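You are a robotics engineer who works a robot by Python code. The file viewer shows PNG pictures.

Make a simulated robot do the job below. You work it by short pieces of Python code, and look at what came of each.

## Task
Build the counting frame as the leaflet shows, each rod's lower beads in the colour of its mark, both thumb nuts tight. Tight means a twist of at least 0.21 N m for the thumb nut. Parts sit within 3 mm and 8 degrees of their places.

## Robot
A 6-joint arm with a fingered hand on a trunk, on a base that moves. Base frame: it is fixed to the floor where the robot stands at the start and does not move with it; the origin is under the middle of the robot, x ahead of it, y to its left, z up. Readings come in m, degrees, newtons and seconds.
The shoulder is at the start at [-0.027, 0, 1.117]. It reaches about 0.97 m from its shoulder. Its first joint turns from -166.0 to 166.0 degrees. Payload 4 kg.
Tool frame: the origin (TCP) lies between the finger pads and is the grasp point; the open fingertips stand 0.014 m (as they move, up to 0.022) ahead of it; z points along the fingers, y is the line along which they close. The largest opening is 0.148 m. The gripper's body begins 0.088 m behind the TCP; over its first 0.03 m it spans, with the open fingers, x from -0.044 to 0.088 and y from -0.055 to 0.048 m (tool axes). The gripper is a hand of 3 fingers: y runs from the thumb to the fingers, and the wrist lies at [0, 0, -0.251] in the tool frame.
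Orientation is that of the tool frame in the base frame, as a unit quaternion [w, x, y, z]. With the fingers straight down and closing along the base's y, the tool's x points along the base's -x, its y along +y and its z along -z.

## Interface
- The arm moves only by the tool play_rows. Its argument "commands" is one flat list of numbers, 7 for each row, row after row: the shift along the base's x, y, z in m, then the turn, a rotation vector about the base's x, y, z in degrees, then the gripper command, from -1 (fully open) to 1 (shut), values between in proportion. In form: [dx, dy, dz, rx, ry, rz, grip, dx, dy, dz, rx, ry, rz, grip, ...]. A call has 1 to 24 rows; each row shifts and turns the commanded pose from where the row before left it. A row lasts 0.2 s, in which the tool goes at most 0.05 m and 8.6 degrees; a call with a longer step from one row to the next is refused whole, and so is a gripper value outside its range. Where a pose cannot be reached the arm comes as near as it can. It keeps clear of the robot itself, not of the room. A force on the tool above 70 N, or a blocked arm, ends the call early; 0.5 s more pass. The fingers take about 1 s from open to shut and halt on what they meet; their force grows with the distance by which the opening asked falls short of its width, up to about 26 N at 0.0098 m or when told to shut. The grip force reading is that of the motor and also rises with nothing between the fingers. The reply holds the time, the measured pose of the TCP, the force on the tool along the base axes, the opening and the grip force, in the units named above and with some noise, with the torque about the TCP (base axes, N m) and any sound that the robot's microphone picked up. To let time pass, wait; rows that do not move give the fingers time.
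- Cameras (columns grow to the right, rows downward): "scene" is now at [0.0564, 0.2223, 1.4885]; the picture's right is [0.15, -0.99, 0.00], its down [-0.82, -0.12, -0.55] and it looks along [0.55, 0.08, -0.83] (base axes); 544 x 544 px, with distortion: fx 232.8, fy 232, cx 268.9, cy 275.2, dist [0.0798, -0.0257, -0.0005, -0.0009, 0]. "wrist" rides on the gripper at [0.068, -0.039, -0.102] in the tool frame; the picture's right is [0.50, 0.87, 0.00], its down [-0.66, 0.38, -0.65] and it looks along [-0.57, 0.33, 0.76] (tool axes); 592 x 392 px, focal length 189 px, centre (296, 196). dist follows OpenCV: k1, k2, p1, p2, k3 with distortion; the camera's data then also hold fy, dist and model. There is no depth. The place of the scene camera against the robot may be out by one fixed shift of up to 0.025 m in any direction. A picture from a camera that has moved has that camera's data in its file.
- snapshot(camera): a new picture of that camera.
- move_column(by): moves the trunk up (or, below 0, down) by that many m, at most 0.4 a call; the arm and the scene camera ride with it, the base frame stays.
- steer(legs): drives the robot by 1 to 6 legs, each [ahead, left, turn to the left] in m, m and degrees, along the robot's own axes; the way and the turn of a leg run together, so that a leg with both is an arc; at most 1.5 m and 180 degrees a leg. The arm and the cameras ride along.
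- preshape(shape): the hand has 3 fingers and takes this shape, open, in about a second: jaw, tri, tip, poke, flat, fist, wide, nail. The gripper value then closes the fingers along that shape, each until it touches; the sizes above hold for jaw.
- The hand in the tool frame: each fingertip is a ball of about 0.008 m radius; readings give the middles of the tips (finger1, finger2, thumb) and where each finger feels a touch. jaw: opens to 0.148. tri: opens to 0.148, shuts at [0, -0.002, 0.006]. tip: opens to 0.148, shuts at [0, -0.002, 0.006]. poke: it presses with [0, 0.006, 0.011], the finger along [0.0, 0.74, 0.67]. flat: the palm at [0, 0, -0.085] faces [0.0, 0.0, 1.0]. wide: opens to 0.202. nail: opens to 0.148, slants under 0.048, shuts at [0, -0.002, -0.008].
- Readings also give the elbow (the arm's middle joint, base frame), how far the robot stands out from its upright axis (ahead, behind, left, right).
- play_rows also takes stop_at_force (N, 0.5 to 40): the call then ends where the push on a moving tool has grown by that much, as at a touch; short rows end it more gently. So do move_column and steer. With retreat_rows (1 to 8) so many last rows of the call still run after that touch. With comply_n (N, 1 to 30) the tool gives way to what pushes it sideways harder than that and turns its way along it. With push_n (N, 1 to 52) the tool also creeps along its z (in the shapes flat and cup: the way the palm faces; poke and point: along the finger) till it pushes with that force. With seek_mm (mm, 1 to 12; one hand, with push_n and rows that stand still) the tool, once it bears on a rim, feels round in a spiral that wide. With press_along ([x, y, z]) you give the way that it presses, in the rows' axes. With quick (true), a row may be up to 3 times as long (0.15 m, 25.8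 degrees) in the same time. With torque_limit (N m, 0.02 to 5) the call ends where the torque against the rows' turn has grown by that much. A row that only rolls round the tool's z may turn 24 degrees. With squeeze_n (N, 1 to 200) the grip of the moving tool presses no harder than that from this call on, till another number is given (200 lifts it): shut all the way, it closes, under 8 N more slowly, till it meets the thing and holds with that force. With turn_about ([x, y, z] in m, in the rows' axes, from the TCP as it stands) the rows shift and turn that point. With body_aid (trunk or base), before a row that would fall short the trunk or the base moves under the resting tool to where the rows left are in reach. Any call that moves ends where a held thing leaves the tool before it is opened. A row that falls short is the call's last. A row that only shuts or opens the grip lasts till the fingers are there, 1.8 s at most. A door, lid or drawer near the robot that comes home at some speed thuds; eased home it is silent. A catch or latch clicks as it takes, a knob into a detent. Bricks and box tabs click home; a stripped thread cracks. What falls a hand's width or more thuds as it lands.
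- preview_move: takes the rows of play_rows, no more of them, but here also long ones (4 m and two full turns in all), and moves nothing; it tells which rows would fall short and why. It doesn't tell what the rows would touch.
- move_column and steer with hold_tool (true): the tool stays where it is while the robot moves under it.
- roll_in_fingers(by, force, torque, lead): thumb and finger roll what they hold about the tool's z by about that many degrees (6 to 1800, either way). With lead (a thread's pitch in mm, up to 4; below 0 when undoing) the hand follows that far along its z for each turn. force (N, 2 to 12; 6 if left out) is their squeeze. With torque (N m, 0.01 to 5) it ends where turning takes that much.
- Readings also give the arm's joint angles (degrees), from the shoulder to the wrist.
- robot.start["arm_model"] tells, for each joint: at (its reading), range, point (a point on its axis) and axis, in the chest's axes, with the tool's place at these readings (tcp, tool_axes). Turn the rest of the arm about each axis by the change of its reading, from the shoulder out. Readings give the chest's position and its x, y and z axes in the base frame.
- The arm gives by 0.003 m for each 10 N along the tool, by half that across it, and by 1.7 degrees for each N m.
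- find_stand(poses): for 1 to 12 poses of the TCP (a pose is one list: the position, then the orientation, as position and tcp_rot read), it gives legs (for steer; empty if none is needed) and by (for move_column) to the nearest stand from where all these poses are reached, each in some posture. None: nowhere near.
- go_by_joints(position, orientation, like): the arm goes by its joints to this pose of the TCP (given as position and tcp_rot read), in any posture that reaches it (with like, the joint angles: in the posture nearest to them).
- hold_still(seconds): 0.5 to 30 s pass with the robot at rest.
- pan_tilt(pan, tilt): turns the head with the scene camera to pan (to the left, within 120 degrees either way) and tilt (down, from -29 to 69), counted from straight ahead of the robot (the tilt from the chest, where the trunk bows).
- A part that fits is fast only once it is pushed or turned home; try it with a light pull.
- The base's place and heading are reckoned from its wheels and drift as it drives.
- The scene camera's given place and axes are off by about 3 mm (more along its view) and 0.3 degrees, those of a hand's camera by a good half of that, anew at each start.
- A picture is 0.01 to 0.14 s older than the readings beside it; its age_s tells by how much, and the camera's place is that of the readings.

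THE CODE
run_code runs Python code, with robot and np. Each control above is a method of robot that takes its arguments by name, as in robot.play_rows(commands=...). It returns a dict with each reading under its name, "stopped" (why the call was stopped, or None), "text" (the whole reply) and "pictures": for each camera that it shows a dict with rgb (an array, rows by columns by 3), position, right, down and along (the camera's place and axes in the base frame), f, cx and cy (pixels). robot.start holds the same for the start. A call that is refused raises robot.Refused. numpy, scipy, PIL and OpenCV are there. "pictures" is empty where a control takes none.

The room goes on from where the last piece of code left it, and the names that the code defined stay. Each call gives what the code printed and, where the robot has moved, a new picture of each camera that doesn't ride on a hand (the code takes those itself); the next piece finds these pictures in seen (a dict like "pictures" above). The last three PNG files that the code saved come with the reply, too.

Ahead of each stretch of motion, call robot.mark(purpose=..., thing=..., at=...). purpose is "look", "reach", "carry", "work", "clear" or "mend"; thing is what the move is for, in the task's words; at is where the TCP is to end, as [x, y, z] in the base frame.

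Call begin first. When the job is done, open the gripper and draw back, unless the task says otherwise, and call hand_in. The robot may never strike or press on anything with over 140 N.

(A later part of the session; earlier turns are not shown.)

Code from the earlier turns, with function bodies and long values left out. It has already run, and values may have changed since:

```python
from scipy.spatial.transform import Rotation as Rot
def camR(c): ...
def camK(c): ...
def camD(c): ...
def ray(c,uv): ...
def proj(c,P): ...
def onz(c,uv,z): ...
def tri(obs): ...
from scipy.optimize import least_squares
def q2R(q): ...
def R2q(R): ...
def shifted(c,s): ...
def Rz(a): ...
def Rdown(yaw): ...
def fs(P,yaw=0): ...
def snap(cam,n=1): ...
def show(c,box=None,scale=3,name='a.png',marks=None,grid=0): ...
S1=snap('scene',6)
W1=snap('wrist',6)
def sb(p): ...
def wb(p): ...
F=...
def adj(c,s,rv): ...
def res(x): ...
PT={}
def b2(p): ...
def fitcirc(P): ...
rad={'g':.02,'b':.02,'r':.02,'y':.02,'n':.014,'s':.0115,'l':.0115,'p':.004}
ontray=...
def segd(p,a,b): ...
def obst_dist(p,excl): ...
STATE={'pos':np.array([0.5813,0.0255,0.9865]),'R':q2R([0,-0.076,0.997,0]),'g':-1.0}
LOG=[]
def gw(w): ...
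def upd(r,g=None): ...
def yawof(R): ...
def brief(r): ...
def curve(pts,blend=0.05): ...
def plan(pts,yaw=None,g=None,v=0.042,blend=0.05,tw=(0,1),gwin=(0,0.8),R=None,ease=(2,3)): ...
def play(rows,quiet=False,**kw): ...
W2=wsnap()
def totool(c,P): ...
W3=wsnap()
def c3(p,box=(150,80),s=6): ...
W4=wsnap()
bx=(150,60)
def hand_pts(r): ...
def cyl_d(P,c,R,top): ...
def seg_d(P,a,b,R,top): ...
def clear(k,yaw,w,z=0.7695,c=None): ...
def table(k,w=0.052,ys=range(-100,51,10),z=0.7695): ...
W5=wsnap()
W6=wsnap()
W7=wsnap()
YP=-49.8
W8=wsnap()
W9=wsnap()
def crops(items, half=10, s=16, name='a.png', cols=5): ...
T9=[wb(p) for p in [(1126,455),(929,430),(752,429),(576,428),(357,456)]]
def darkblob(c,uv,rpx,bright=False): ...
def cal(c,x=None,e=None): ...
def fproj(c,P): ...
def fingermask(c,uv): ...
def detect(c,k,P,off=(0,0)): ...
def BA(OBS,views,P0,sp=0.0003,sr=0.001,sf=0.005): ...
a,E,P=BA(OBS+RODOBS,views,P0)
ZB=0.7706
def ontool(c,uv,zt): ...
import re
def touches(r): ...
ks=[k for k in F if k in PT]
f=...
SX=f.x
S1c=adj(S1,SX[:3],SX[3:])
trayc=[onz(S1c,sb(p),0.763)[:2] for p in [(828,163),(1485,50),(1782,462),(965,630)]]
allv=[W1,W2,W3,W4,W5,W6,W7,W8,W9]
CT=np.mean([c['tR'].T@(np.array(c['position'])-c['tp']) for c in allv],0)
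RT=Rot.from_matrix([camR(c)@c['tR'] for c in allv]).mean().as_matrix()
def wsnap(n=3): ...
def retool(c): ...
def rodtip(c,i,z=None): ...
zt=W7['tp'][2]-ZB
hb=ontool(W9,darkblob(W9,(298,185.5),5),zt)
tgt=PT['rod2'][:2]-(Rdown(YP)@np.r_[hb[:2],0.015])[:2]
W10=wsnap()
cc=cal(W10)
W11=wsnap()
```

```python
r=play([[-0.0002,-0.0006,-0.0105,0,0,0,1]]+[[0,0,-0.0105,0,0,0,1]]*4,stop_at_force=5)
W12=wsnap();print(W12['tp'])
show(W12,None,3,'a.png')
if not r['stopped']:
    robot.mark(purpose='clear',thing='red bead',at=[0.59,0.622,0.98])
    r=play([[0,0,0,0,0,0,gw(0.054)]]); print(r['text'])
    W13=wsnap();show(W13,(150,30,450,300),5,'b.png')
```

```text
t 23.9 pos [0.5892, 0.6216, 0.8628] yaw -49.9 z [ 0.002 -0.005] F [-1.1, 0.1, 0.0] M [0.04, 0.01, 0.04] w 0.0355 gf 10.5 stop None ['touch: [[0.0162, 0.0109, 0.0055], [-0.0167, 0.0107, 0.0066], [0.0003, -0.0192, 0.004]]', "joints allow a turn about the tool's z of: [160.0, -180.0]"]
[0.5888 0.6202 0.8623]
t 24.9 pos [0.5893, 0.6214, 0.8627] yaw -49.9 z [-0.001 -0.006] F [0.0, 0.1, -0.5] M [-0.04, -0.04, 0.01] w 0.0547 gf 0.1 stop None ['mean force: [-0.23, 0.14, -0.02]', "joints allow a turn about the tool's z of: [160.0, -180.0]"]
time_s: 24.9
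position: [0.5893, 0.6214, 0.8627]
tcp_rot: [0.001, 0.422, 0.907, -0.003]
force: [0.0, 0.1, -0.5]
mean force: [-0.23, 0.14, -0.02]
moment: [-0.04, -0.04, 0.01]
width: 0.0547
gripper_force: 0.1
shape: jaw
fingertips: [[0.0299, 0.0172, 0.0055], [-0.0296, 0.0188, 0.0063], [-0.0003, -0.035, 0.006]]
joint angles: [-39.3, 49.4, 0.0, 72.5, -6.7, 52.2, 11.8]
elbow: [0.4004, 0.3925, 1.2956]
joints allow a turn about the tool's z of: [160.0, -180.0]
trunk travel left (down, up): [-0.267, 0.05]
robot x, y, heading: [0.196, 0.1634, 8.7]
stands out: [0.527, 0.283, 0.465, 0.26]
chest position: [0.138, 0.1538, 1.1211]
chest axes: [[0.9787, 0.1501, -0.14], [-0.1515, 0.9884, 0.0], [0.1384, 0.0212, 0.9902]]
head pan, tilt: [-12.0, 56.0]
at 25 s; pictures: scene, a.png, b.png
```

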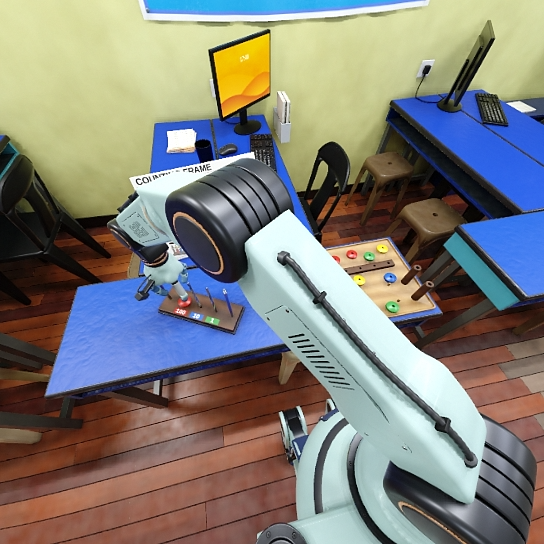

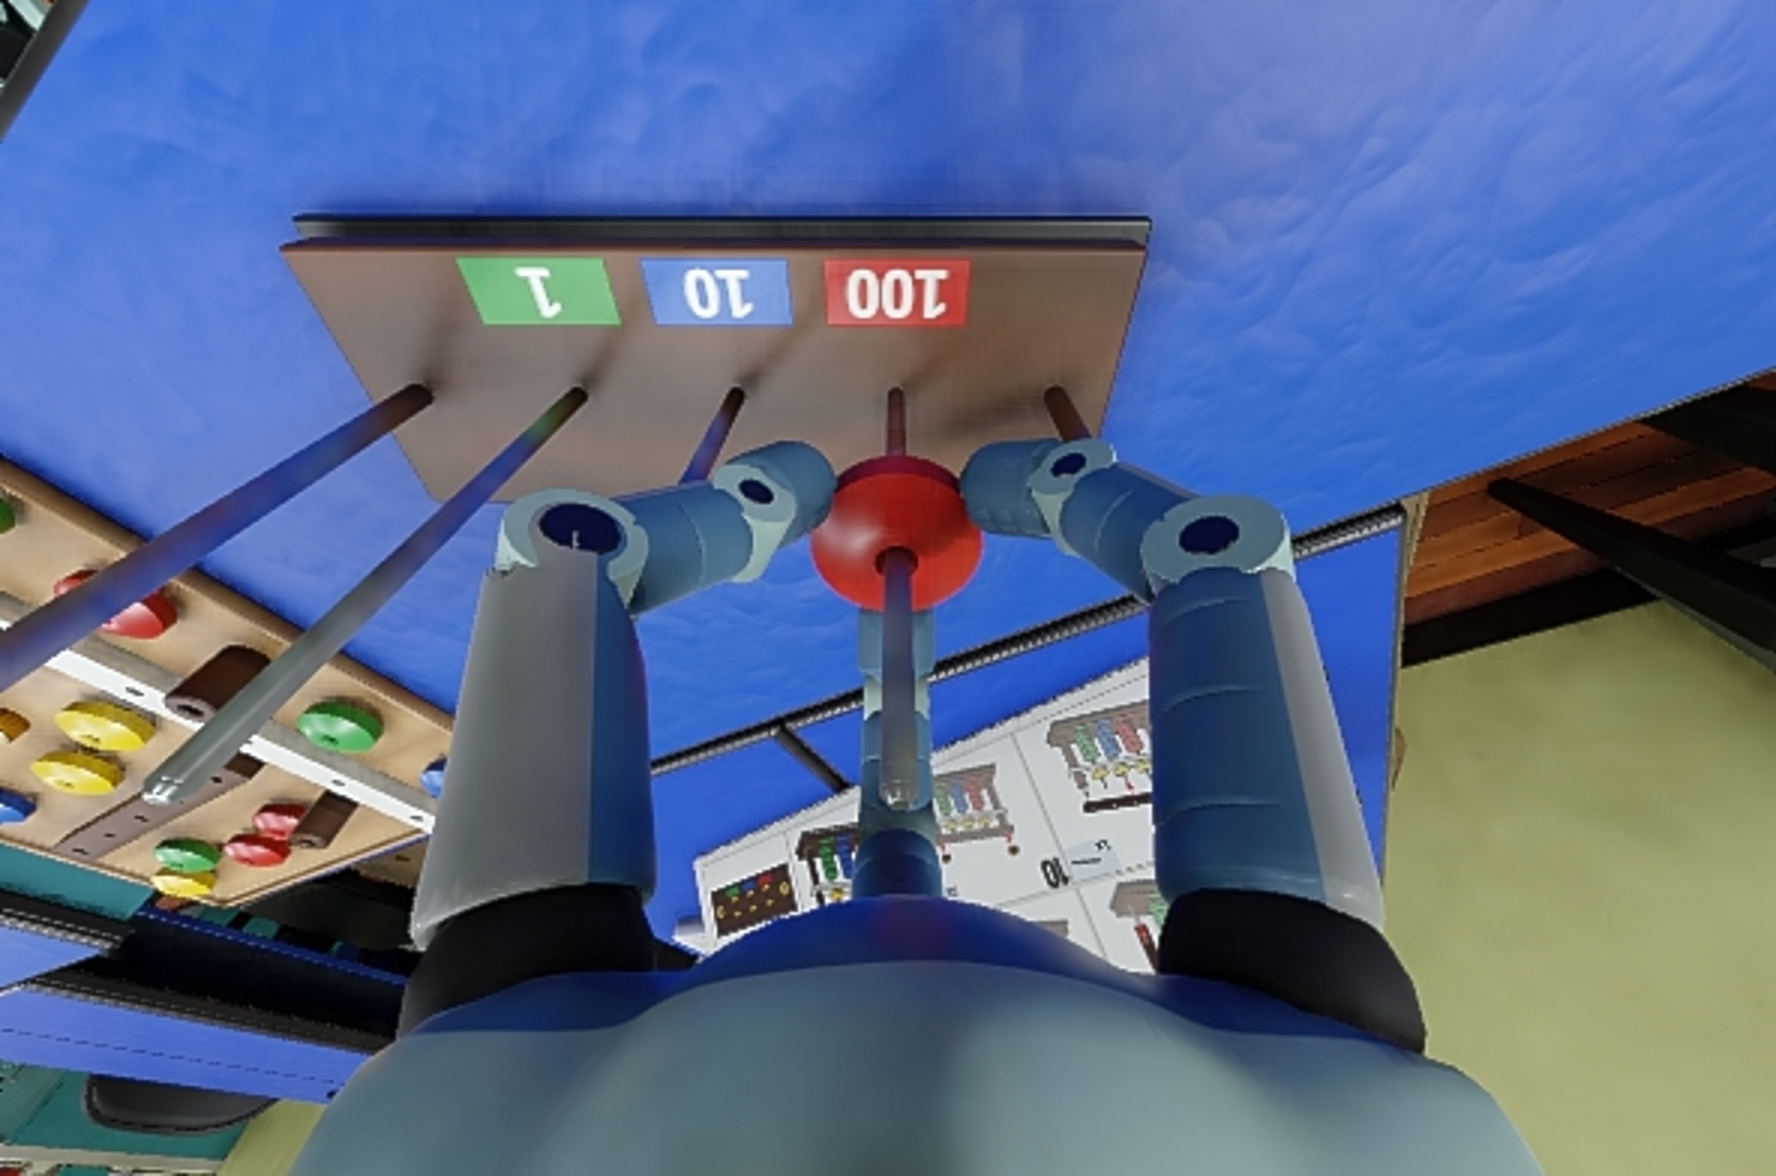

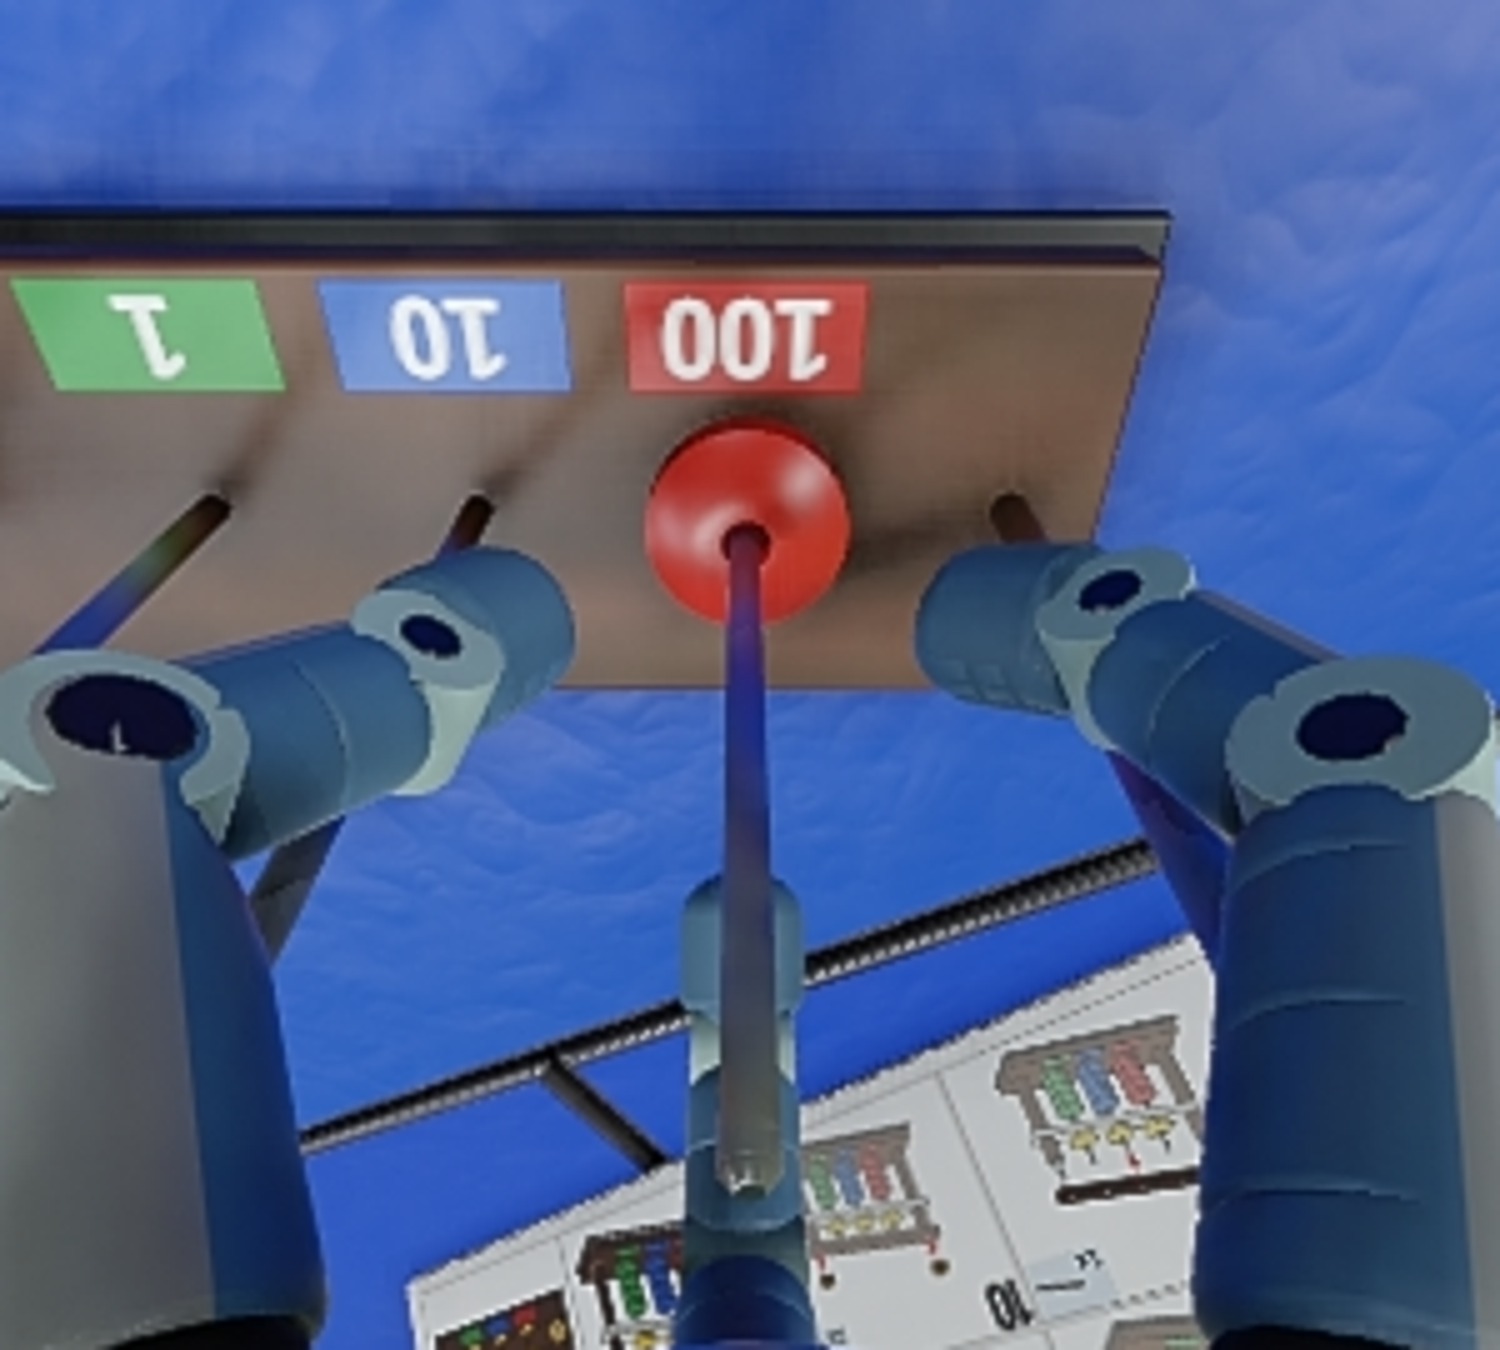

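```python
hgt={'n':.7655,'s':.7892,'l':.8426,'p':.765}
def clear(k,yaw,w,z=0.770,c=None,tray=None):
    c=PT[k][:2] if c is None else c
    H=hand_pts(w/2+0.008); P=H[:,:3]@Rdown(yaw).T+np.r_[c,z]; D={}
    for n in (ontray if tray is None else tray):
        if n==k: continue
        if n in 'WT':
            a,b=PT[n+'1'][:2],PT[n+'5'][:2];u=(b-a)/np.linalg.norm(b-a); d=seg_d(P,a-u*.011,b+u*.011,.0135,.767)
        elif n[0] in 'gbry': d=np.minimum(cyl_d(P,PT[n],.02,.767),cyl_d(P,PT[n],.011,.772))
        else: d=cyl_d(P,PT[n],rad[n[0]],hgt[n[0]])
        D[n]=(d-H[:,3]).min()
    for i in range(4): D['rim%d'%i]=(seg_d(P,trayc[i],trayc[(i+1)%4],.004,.764)-H[:,3]).min()
    n=min(D,key=D.get); return D[n],n
def bestyaw(k,w=0.052,z=0.770,tray=None,c0=-49.8):
    L=[(min(clear(k,y,w,z,tray=tray)[0],0.008)-abs(y-c0)*1e-5,y) for y in np.arange(-110,11,2.)]
    y=max(L)[1]; return y,clear(k,y,w,z,tray=tray)
tr=set(ontray)
for k in ['rB1','rB2','rL','bM','bF','bR','bL','gFR','gB','gL','gFL','lF','lB','W','yL','yM','yB']:
    if k[0] in 'rbgy': print(k,bestyaw(k,tray=tr),bestyaw(k,0.048,tray=tr))
    tr.discard(k)
show(cal(W1),(280,60,440,240),8,'a.png',marks=fproj(cal(W1),[np.r_[trayc[i]*(1-t)+t*trayc[(i+1)%4],0.763] for i in range(4) for t in np.linspace(0,1,20)]))
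show(cal(W6),None,3,'b.png',marks=fproj(cal(W6),[np.r_[trayc[i]*(1-t)+t*trayc[(i+1)%4],0.763] for i in range(4) for t in np.linspace(0,1,30)]))
```

```text
rB1 (np.float64(-14.0), (np.float64(0.0080512473809914), 'rim0')) (np.float64(-22.0), (np.float64(0.0081636269163031), 'sB'))
rB2 (np.float64(-64.0), (np.float64(0.006186256851266636), 'T')) (np.float64(-64.0), (np.float64(0.007604329884852585), 'T'))
rL (np.float64(4.0), (np.float64(0.004351656030242949), 'gFL')) (np.float64(4.0), (np.float64(0.004950356273524043), 'sL'))
bM (np.float64(-100.0), (np.float64(0.008011095517010553), 'nM')) (np.float64(-68.0), (np.float64(0.008001316191943726), 'W'))
bF (np.float64(-20.0), (np.float64(0.0002684894051190965), 'rim2')) (np.float64(-20.0), (np.float64(0.0012085726981996645), 'rim2'))
bR (np.float64(-66.0), (np.float64(0.007990122569979106), 'T')) (np.float64(-64.0), (np.float64(0.008201356275390407), 'T'))
bL (np.float64(-92.0), (np.float64(0.0022799703226406304), 'rim0')) (np.float64(-92.0), (np.float64(0.0033220177785662133), 'rim0'))
gFR (np.float64(-20.0), (np.float64(-0.0014601671404645081), 'rim2')) (np.float64(-20.0), (np.float64(-0.0005650836238780448), 'rim2'))
gB (np.float64(-20.0), (np.float64(0.004679022344434333), 'T')) (np.float64(-20.0), (np.float64(0.005531854100372402), 'T'))
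gL (np.float64(-20.0), (np.float64(0.0033408488274127082), 'W')) (np.float64(-20.0), (np.float64(0.004571022610017969), 'W'))
gFL (np.float64(-6.0), (np.float64(-0.0044490129316256755), 'rim3')) (np.float64(-6.0), (np.float64(-0.003651517954810825), 'rim3'))
yL (np.float64(-68.0), (np.float64(0.008337931722429541), 'T')) (np.float64(-66.0), (np.float64(0.00848095865858771), 'T'))
yM (np.float64(-74.0), (np.float64(0.0010257352670658866), 'T')) (np.float64(-74.0), (np.float64(0.0017946685061303383), 'nM'))
yB (np.float64(-68.0), (np.float64(0.006130986736702088), 'rim1')) (np.float64(-68.0), (np.float64(0.007239775779736531), 'rim1'))
at 25 s; pictures: a.png, b.png
```

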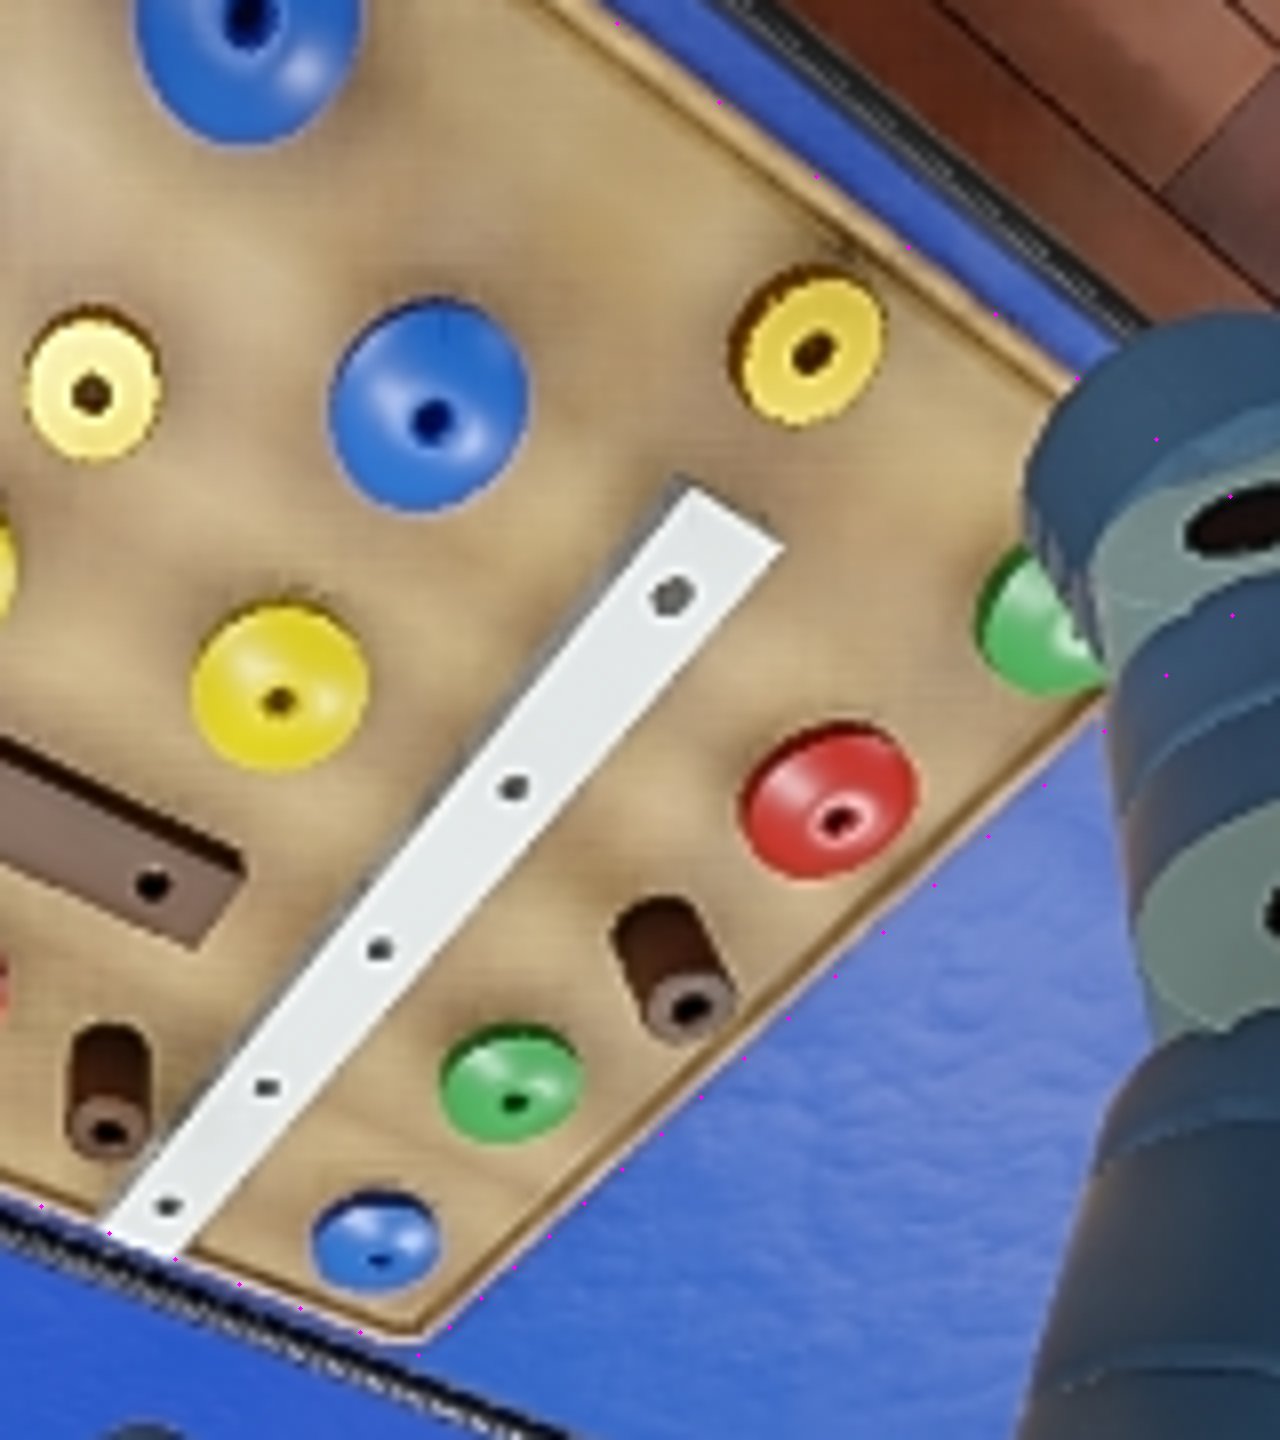

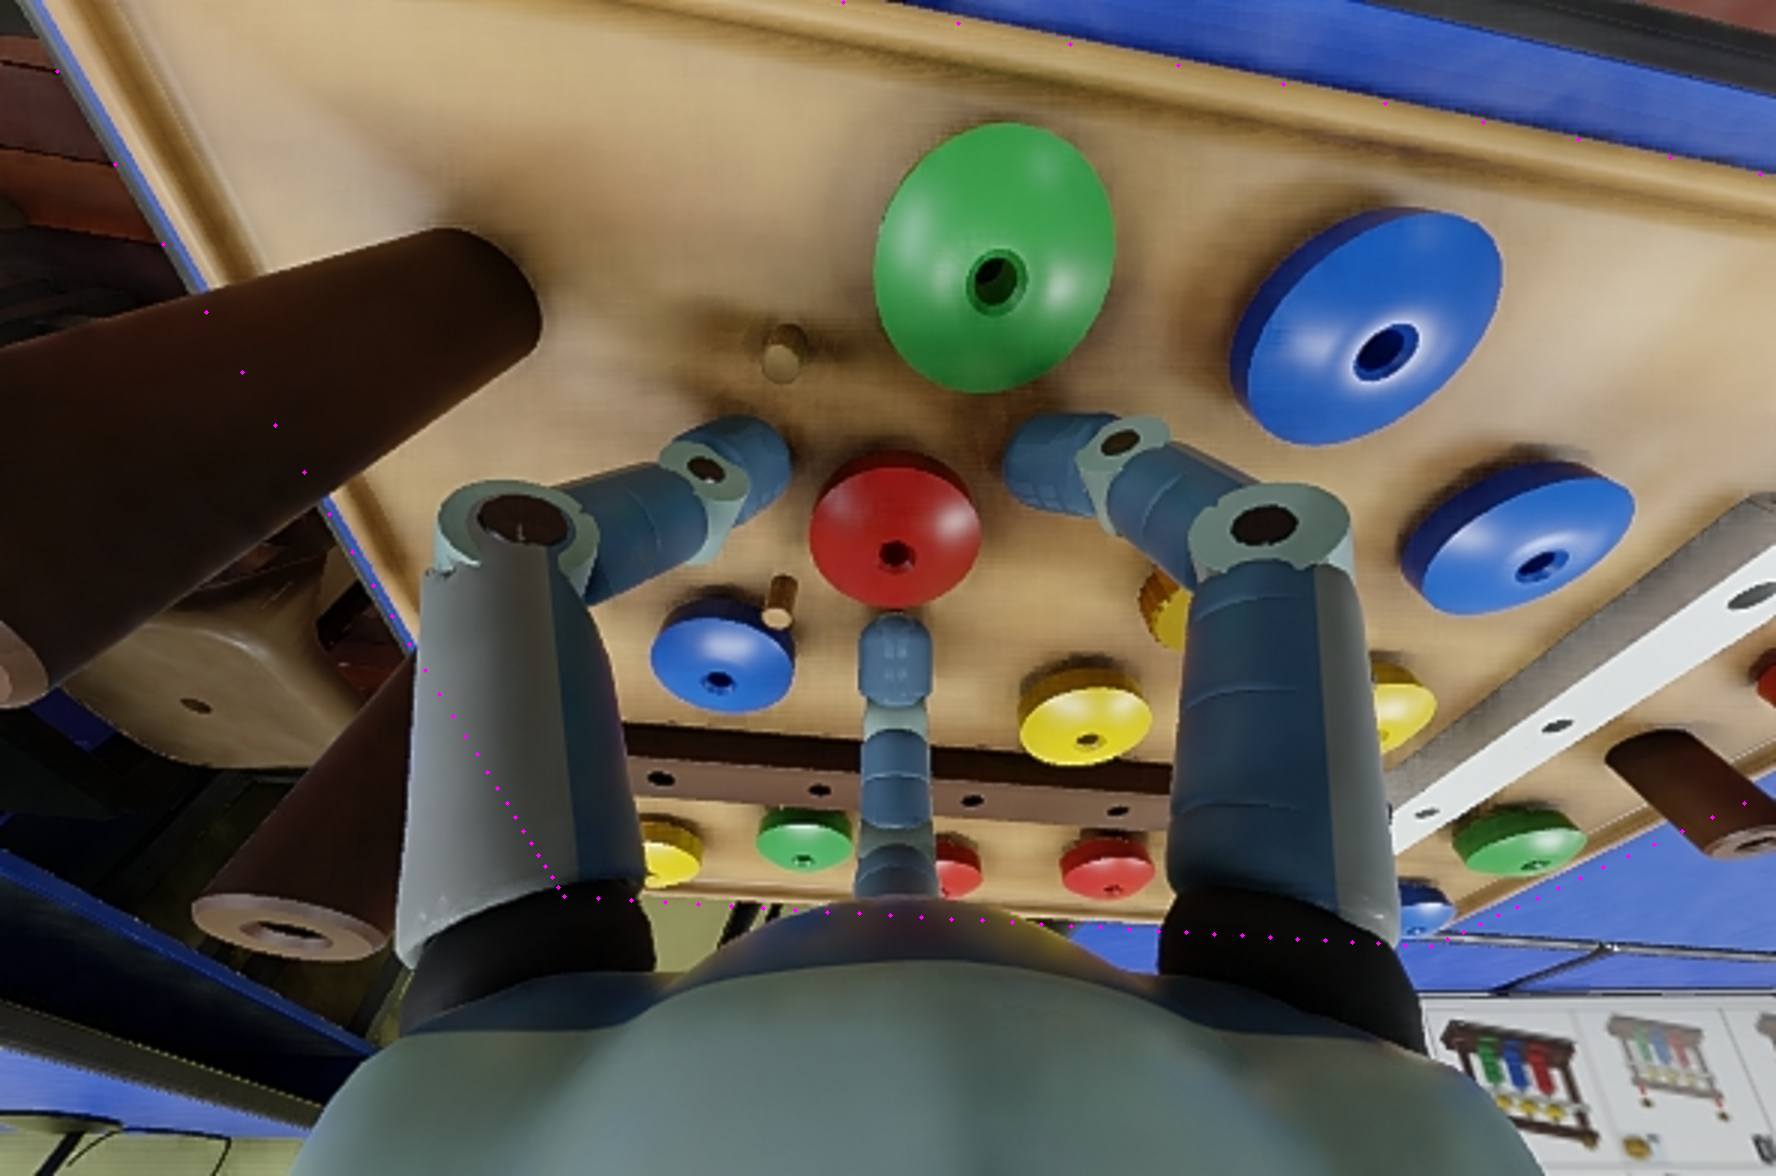

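```python
c6=cal(W6,e=E['W6']);c1=cal(W1,e=E['W1']);c2=cal(W2,e=E['W2']);c3_=cal(W3,e=E['W3']);c8=cal(W8,e=E['W8']);c9=cal(W9,e=E['W9'])
for z in (0.750,0.752,0.754,0.756):
    print(z,'lF bottom',fitcirc([onz(c6,wb(p),z) for p in [(445,227),(480,236),(515,262),(537,295),(540,325)]]),PT['lF'][:2],'lB',fitcirc([onz(c2,wb(p),z) for p in [(468,264),(495,271),(520,292),(535,322),(527,347)]]),PT['lB'][:2])
def vert(c,top,bot,ztop):
    P=onz(c,top,ztop); f=least_squares(lambda z:(proj(c,[P[0],P[1],z[0]])[0]-bot),[0.755]); return P,f.x,f.fun
print('white corner',vert(c8,np.array([722,490])/7+[0,70],np.array([755,472])/7+[0,70],0.7653))
print('white corner',vert(c3_,wb((1423,680)),wb((1406,654)),0.7653))
print('brown corner',vert(cal(W5,e=E['W5']),c3((357,1020),bx),c3((378,970),bx),0.767))
# rim crest lines from two views
def plane(c,a,b):
    n=np.cross(ray(c,a),ray(c,b));n/=np.linalg.norm(n);return n,n@np.array(c['position'])
def line2(p,q):
    d=np.cross(p[0],q[0]);d/=np.linalg.norm(d);x=np.linalg.solve(np.array([p[0],q[0],d]),[p[1],q[1],d@[0.6,0,0.76]]);return x,d
show(c3_,(380,0,592,260),5,'a.png');show(c8,(0,70,200,220),8,'b.png')
print(onz(cal(W13),np.array([150,30])+np.array([746,543])/5,0.79),onz(cal(W13),np.array([150,30])+np.array([746,543])/5,0.795),PT['rod2'])
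```

```text
0.75 lF bottom (array([ 0.579 , -0.1529]), np.float64(0.011667940722843141)) [ 0.5786 -0.1525] lB (array([ 0.6445, -0.1416]), np.float64(0.01177966808447719)) [ 0.642  -0.1406]
0.752 lF bottom (array([ 0.5782, -0.1517]), np.float64(0.011479372328299426)) [ 0.5786 -0.1525] lB (array([ 0.6432, -0.1409]), np.float64(0.011643538414851742)) [ 0.642  -0.1406]
0.754 lF bottom (array([ 0.5773, -0.1506]), np.float64(0.011290803933680128)) [ 0.5786 -0.1525] lB (array([ 0.642 , -0.1403]), np.float64(0.011507408745218954)) [ 0.642  -0.1406]
0.756 lF bottom (array([ 0.5765, -0.1495]), np.float64(0.011102235539091083)) [ 0.5786 -0.1525] lB (array([ 0.6408, -0.1396]), np.float64(0.011371279075540119)) [ 0.642  -0.1406]
white corner (array([0.5324, 0.1628, 0.7653]), array([0.7536]), array([-0.0275, -0.0492]))
white corner (array([0.5372, 0.1363, 0.7653]), array([0.7553]), array([-1.1297,  1.0017]))
brown corner (array([ 0.7104, -0.1271,  0.767 ]), array([0.7549]), array([0.1752, 0.078 ]))
[0.5886 0.6194 0.79  ] [0.5865 0.6202 0.795 ] [0.5899 0.6208 0.9232]
at 25 s; pictures: a.png, b.png
```

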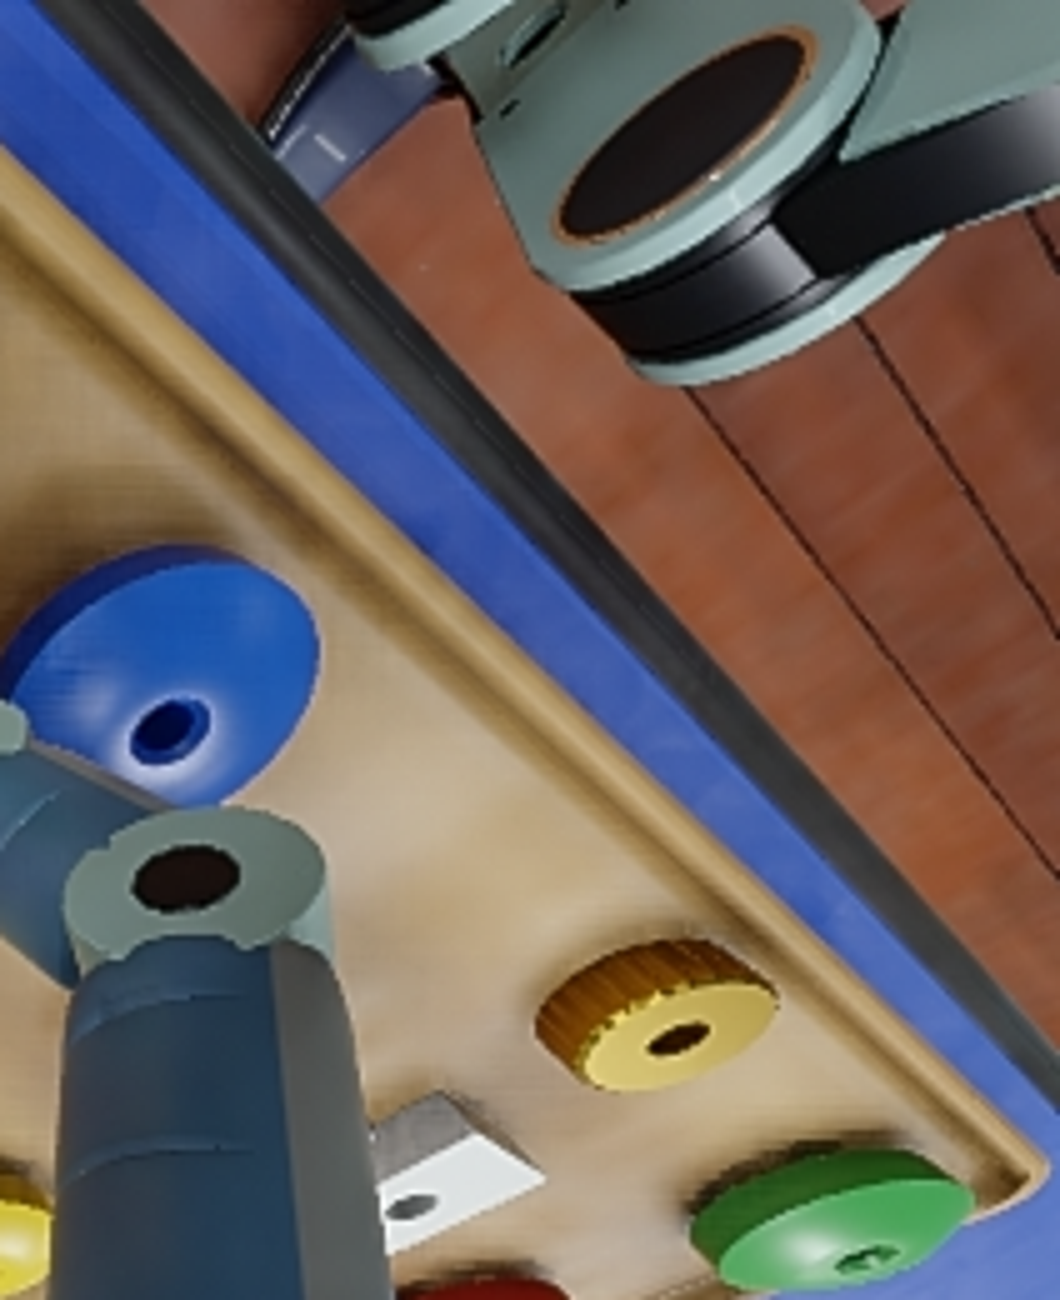

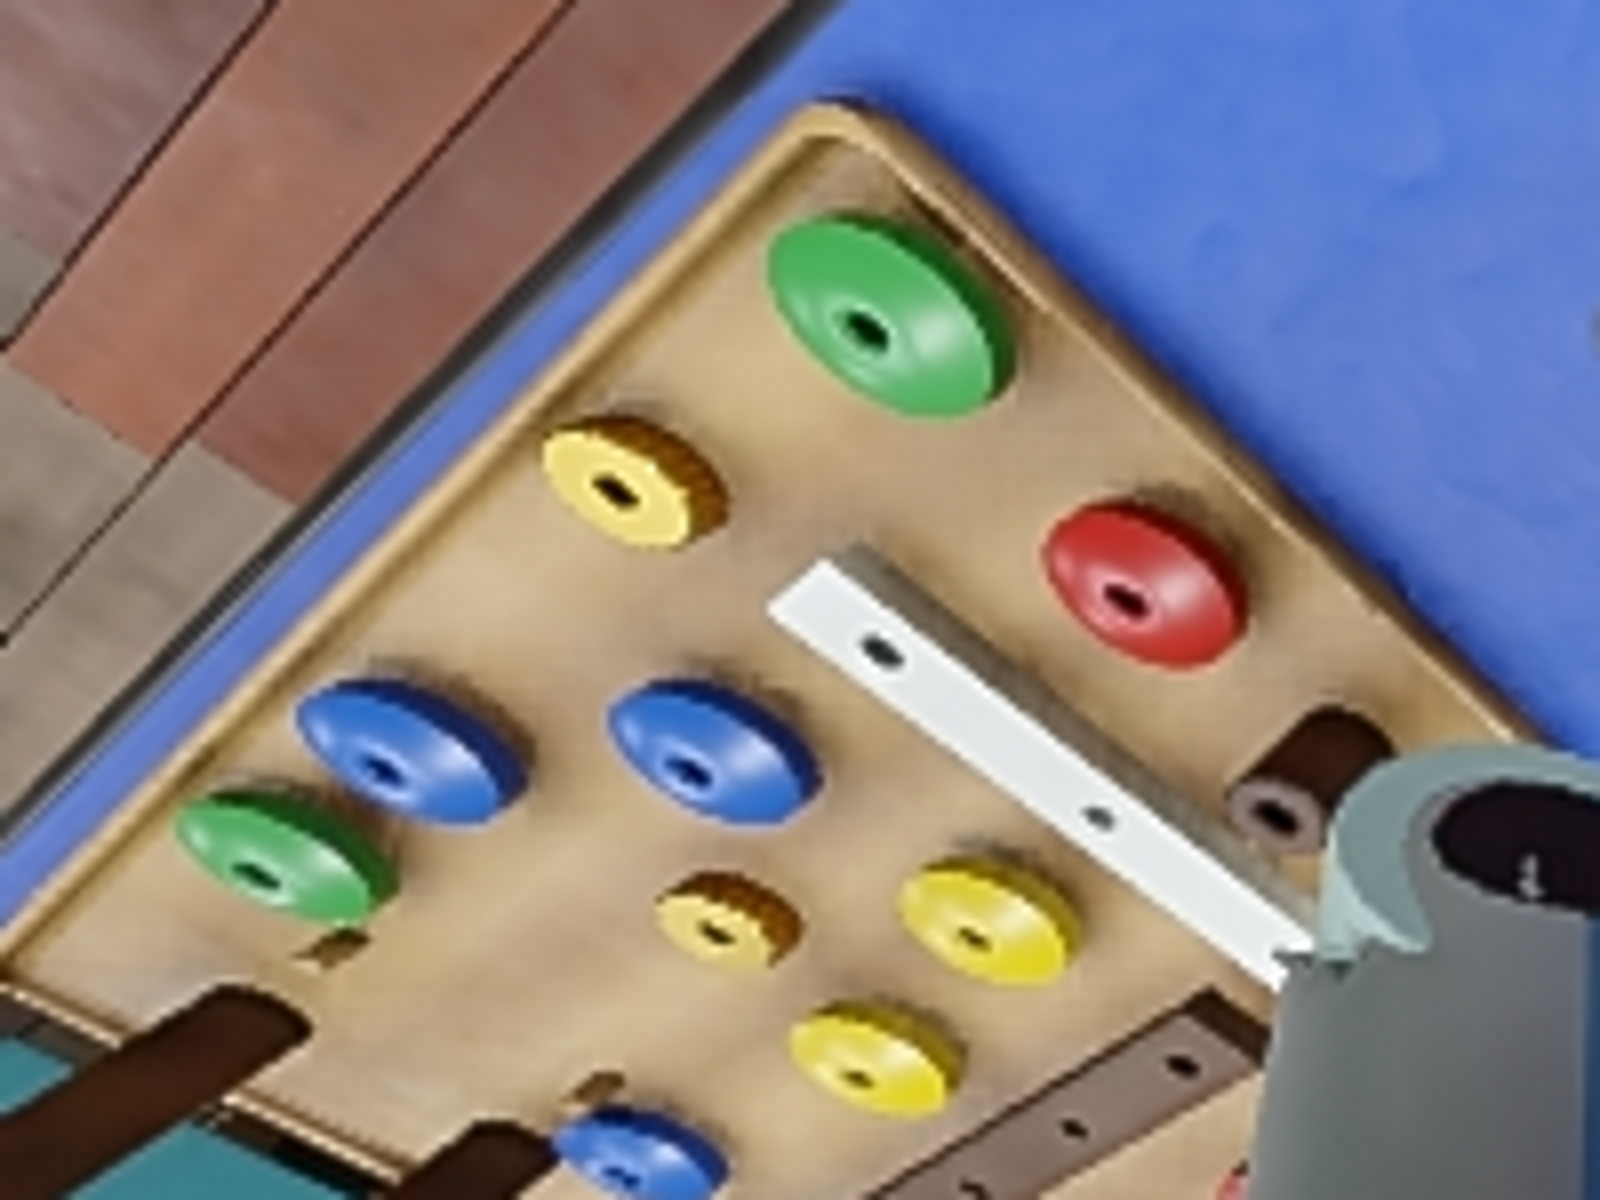

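```python
Pc=tri([(c3_,np.array([380,0])+np.array([1036,1168])/5),(c8,np.array([0,70])+np.array([833,116])/8)]);print(Pc)
zr=Pc[0][2]
def l2(c,a,b): return onz(c,a,zr)[:2],onz(c,b,zr)[:2]
Lf=l2(c3_,np.array([380,0])+np.array([0,182])/5,np.array([380,0])+np.array([1000,1128])/5)
Ll=l2(c1,np.array([280,60])+np.array([1095,708])/8,np.array([280,60])+np.array([460,1303])/8)
Lb=l2(c1,np.array([280,60])+np.array([10,1181])/8,np.array([280,60])+np.array([390,1337])/8)
Lr=l2(c1,wb((437,20)),wb((430,300)))
def isect(A,B):
    t=np.linalg.solve(np.c_[A[1]-A[0],B[0]-B[1]],B[0]-A[0]);return A[0]+t[0]*(A[1]-A[0])
trayc=[isect(Ll,Lb),isect(Lb,Lr),isect(Lr,Lf),isect(Lf,Ll)];print(trayc)
ZRIM=zr
def clear(k,yaw,w,z=0.770,c=None,tray=None):
    c=PT[k][:2] if c is None else c
    H=hand_pts(w/2+0.008); P=H[:,:3]@Rdown(yaw).T+np.r_[c,z]; D={}
    for n in (ontray if tray is None else tray):
        if n==k: continue
        if n in 'WT':
            a,b=PT[n+'1'][:2],PT[n+'5'][:2];u=(b-a)/np.linalg.norm(b-a); d=seg_d(P,a-u*.011,b+u*.011,.0135,.767)
        elif n[0] in 'gbry': d=np.minimum(cyl_d(P,PT[n],.02,.767),cyl_d(P,PT[n],.011,.772))
        else: d=cyl_d(P,PT[n],rad[n[0]],hgt[n[0]])
        D[n]=(d-H[:,3]).min()
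    for i in range(4): D['rim%d'%i]=(seg_d(P,trayc[i],trayc[(i+1)%4],.003,ZRIM)-H[:,3]).min()
    n=min(D,key=D.get); return D[n],n
tr=set(ontray)
for k in ['rB1','rB2','rL','bM','bF','bR','bL','gFR','gB','gL','gFL','lF','lB','W','yL','yM','yB']:
    if k[0] in 'rbgy':
        y,(d,n)=bestyaw(k,tray=tr);print(k,y,round(d,4),n)
    tr.discard(k)
def move(pts,**kw):
    pk={k:kw.pop(k) for k in list(kw) if k in ('stop_at_force','squeeze_n','quiet')}
    rows=plan(pts,**kw); Rt=kw.get('R',STATE['R'] if kw.get('yaw') is None else Rdown(kw['yaw']))
    r=play(rows,**pk)
    if not r['stopped']:   # blend the command with the noisy reading
        STATE['pos']=0.6*np.array(pts[-1],float)+0.4*STATE['pos']; STATE['R']=(Rot.from_matrix([Rt,STATE['R']]).mean([0.6,0.4])).as_matrix()
    return r
def step(rows,**kw):
    p0,Rr=STATE['pos'].copy(),STATE['R'].copy(); rows=np.array(rows,float).reshape(-1,7)
    r=play(rows,**kw)
    if not r['stopped']:
        STATE['pos']=p0+rows[:,:3].sum(0); STATE['R']=Rot.from_rotvec(np.radians(rows[:,3:6].sum(0))).as_matrix()@Rr
    return r
def beadpos(c,k,z=None):
    cc=cal(c); P=PT[k]; uv=fproj(cc,P)[0]; b=darkblob(c,uv,0.0042*189/((P-cc['position'])@cc['along']))
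    return (None,uv) if b is None else (onz(cc,b,P[2]),b)
NAME={'r':'red bead','b':'blue bead','g':'green bead','y':'yellow bead'}
def goto_pick(k,yaw,w=0.054,zh=0.797,off=(0,0),thing=None,zup=0.985):
    p=STATE['pos']; t=PT[k][:2]+off
    robot.mark(purpose='reach',thing=thing or NAME[k[0]],at=[float(t[0]),float(t[1]),0.770])
    mid=np.r_[p[:2]+(t-p[:2])*np.clip((p[1]-0.36)/(p[1]-t[1]),0,0.8),zup+0.005]
    r=move([[p[0],p[1],zup+0.012],mid,[t[0],t[1],0.90],[t[0],t[1],zh]],yaw=yaw,g=gw(w),blend=[0.028,0.15,0.06],tw=(0.27,0.85),gwin=(0.3,0.6),v=0.046)
    c=wsnap(); P,b=beadpos(c,k); print('seen',P,'expected',PT[k],'tool',c['tp'])
    show(c,(150,60,450,260),4,'a.png',marks=[b]); return c,P
c,Pk=goto_pick('rB1',-14)
```

```text
(array([0.4664, 0.2447, 0.7575]), [array([-1.4,  0.3]), array([-0.7, -0.5])])
[array([0.7772, 0.3018]), array([ 0.8417, -0.1502]), array([ 0.5375, -0.202 ]), array([0.4638, 0.2506])]
rB1 -22.0 0.0084 sB
rB2 -58.0 0.0074 T
rL 4.0 0.0044 gFL
bM -100.0 0.008 nM
bF -20.0 0.0039 rim2
bR -66.0 0.008 T
bL -60.0 0.0036 rim3
gFR -20.0 0.0025 rim2
gB -20.0 0.0047 T
gL -30.0 0.0065 W
gFL -4.0 -0.0007 rim2
yL -68.0 0.0083 T
yM -74.0 0.001 T
yB -68.0 0.0079 rim0
t 29.3 pos [0.7469, 0.0837, 0.7967] yaw -13.8 z [-0.005  0.007] F [0.9, 0.7, -0.6] M [0.0, -0.01, -0.01] w 0.0545 gf 0.1 stop None ["joints allow a turn about the tool's z of: [260.0, -80.0]"]
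seen [0.7474 0.085  0.7709] expected [0.7466 0.0857 0.7709] tool [0.7466 0.0838 0.7974]
at 29 s; pictures: scene, a.png
```

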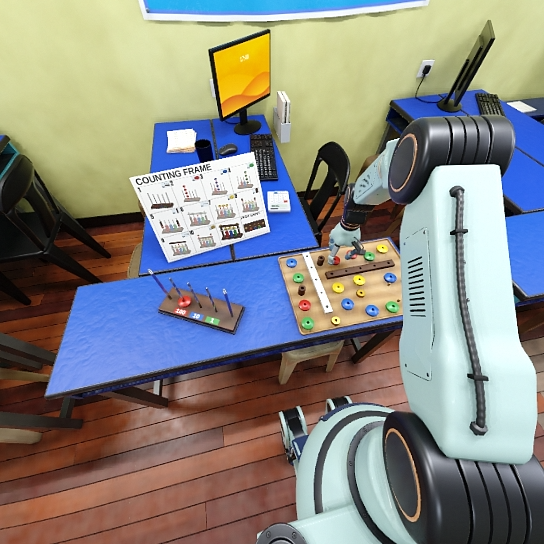

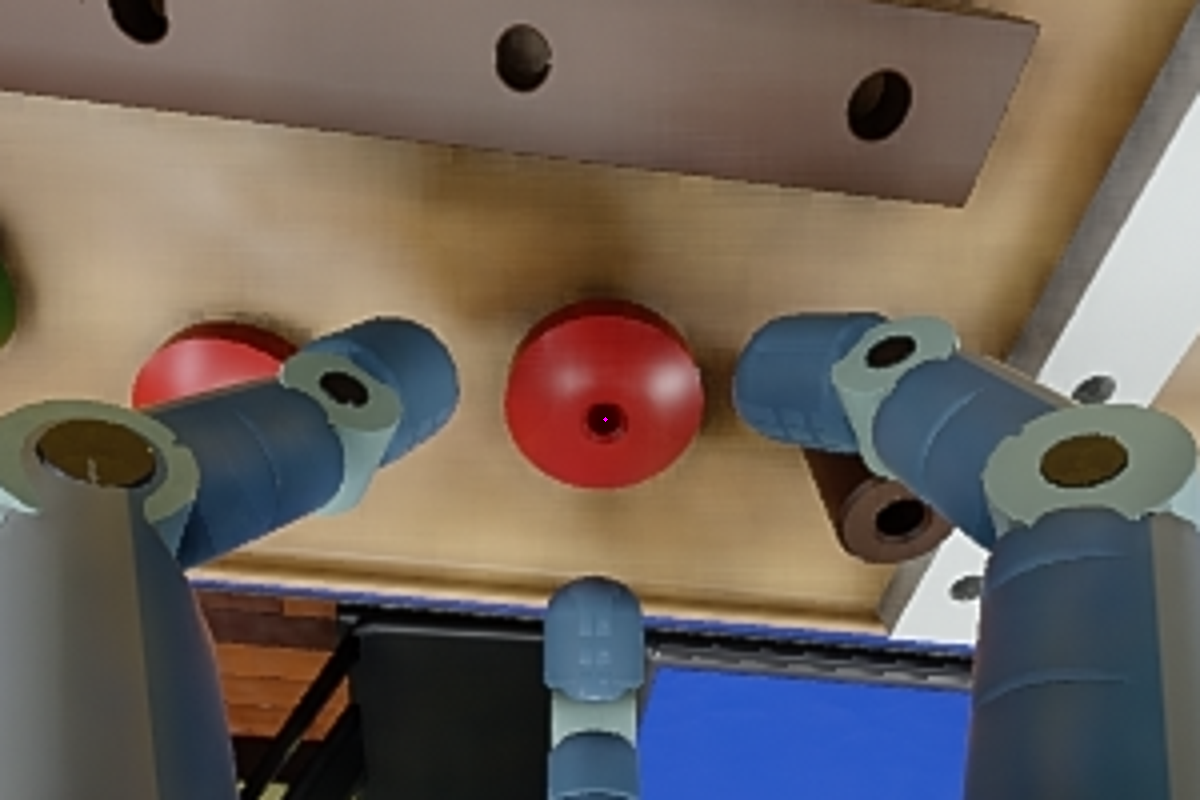

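```python
HB=np.array([-0.0006,-0.0008])
def down_grip(c,P,zg=0.7695,off=(0,0),sq=10):
    R=c['tR']; d=np.r_[P[:2]+off-(c['tp']+R@np.r_[HB,0])[:2],0]
    dz=zg-0.5*(c['tp'][2]+STATE['pos'][2]); g=STATE['g']
    assert np.linalg.norm(d)<0.008
    n=5; rows=np.zeros((n,7)); rows[:,6]=g; rows[:,2]=dz*np.array([.2,.24,.24,.2,.12]); rows[0,:2]=d[:2]*0.7; rows[1,:2]=d[:2]*0.3
    r=step(rows,stop_at_force=2.5)
    if r['stopped'] and r['position'][2]>zg+0.0025: print('EARLY STOP'); return None
    r=step([[0,0,0,0,0,0,1.0]],squeeze_n=sq); t=touches(r); print(t,r['fingertips'])
    cg=wsnap(); return cg
def held_ok(lo=0.033,hi=0.039):
    t=touches(STATE['r']); return t is not None and all(x is not None for x in t) and lo<STATE['r']['width']<hi
def carry(i,thing,zend,zh=0.983,zup=0.995,yaw=YP,xy=None):
    p=STATE['pos']; t=(PT['rod%d'%i][:2]+[0.0003,0.0012]) if xy is None else np.array(xy)
    robot.mark(purpose='carry',thing=thing,at=[float(t[0]),float(t[1]),zend])
    mid=np.r_[p[:2]+(t-p[:2])*np.clip((0.33-p[1])/(t[1]-p[1]),0.2,0.8),zup+0.01]
    r=move([[p[0],p[1],0.89],mid,[t[0],t[1],zh]],yaw=yaw,blend=[0.07,0.12],tw=(0.22,0.9),v=0.046)
    return wsnap()
def fixcam(c,ids=(2,3,4)):
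    obs=[(PT['rod%d'%i],rodtip(c,i)[1]) for i in ids]; obs=[o for o in obs if o[1] is not None]
    def res(e): return np.r_[((fproj(cal(c,e=np.r_[e,0,0,0]),[o[0] for o in obs])-[o[1] for o in obs])/0.25).ravel(),e/0.001]
    f=least_squares(res,np.zeros(3),x_scale=1e-3); return f.x,np.round(f.fun[:-3]*.25,2),len(obs)
def align_info(c,i):
    e,rs,n=fixcam(c); t=touches(STATE['r']); zt=np.mean([x[2] for x in t])-0.0066
    b=darkblob(c,(298.4,185.5),5); hb=ontool(c,b,zt)
    tp=c['tp']+e; d=PT['rod%d'%i][:2]-(tp+c['tR']@np.r_[hb[:2],0.015])[:2]
    print('cam fix',e*1000,rs,n,'hole',b,hb*1000,'touch centre',fitcirc(t)[0]*1000,'shift',d*1000)
    show(c,(150,60,450,260),4,'b.png',marks=[b]+list(fproj(cal(c,e=np.r_[e,0,0,0]),[PT['rod%d'%j] for j in (1,2,3,4,5)])))
    return tp,d
cg=down_grip(c,Pk)
if cg is not None and held_ok():
    ontray.discard('rB1'); ch=carry(2,'red bead',0.862); tp,d=align_info(ch,2)
```

```text
t 30.7 pos [0.7479, 0.0883, 0.7693] yaw -13.9 z [-0.001  0.008] F [-0.6, -0.6, 2.6] M [0.02, -0.02, 0.02] w 0.0545 gf 0.1 stop None ['touch: [-, [-0.0311, 0.0153, 0.0154], -]', "joints allow a turn about the tool's z of: [260.0, -80.0]"]
t 32.0 pos [0.7474, 0.0884, 0.7692] yaw -13.9 z [-0.003  0.008] F [-0.9, -0.1, 2.1] M [0.06, 0.01, -0.02] w 0.037 gf 10.0 stop None ['mean force: [-0.02, 0.03, 1.65]', 'touch: [[0.0186, 0.0101, 0.0077], [-0.0161, 0.0099, 0.006], [0.0012, -0.0204, 0.0052]]', "joints allow a turn about the tool's z of: [260.0, -80.0]"]
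[[0.0186, 0.0101, 0.0077], [-0.0161, 0.0099, 0.006], [0.0012, -0.0204, 0.0052]] [[0.0227, 0.0121, 0.0056], [-0.0216, 0.0137, 0.0048], [-0.0002, -0.0261, 0.0053]]
t 36.1 pos [0.5917, 0.6238, 0.9831] yaw -49.4 z [0.004 0.   ] F [0.2, 0.2, 0.5] M [0.0, 0.0, -0.01] w 0.0362 gf 9.8 stop None ['touch: [[0.0179, 0.0085, 0.0057], [-0.0164, 0.0089, 0.005], [0.0012, -0.0202, 0.0047]]', "joints allow a turn about the tool's z of: [160.0, -180.0]"]
cam fix [0.6374 0.8266 0.8234] [ 0.04  0.18  0.14 -0.14 -0.12  0.01] 3 hole [299.4908 185.0803] [-0.2108 -1.0194 -1.4667] touch centre [ 0.6408 -0.6659] shift [-1.7427 -2.186 ]
at 36 s; pictures: scene, b.png
```

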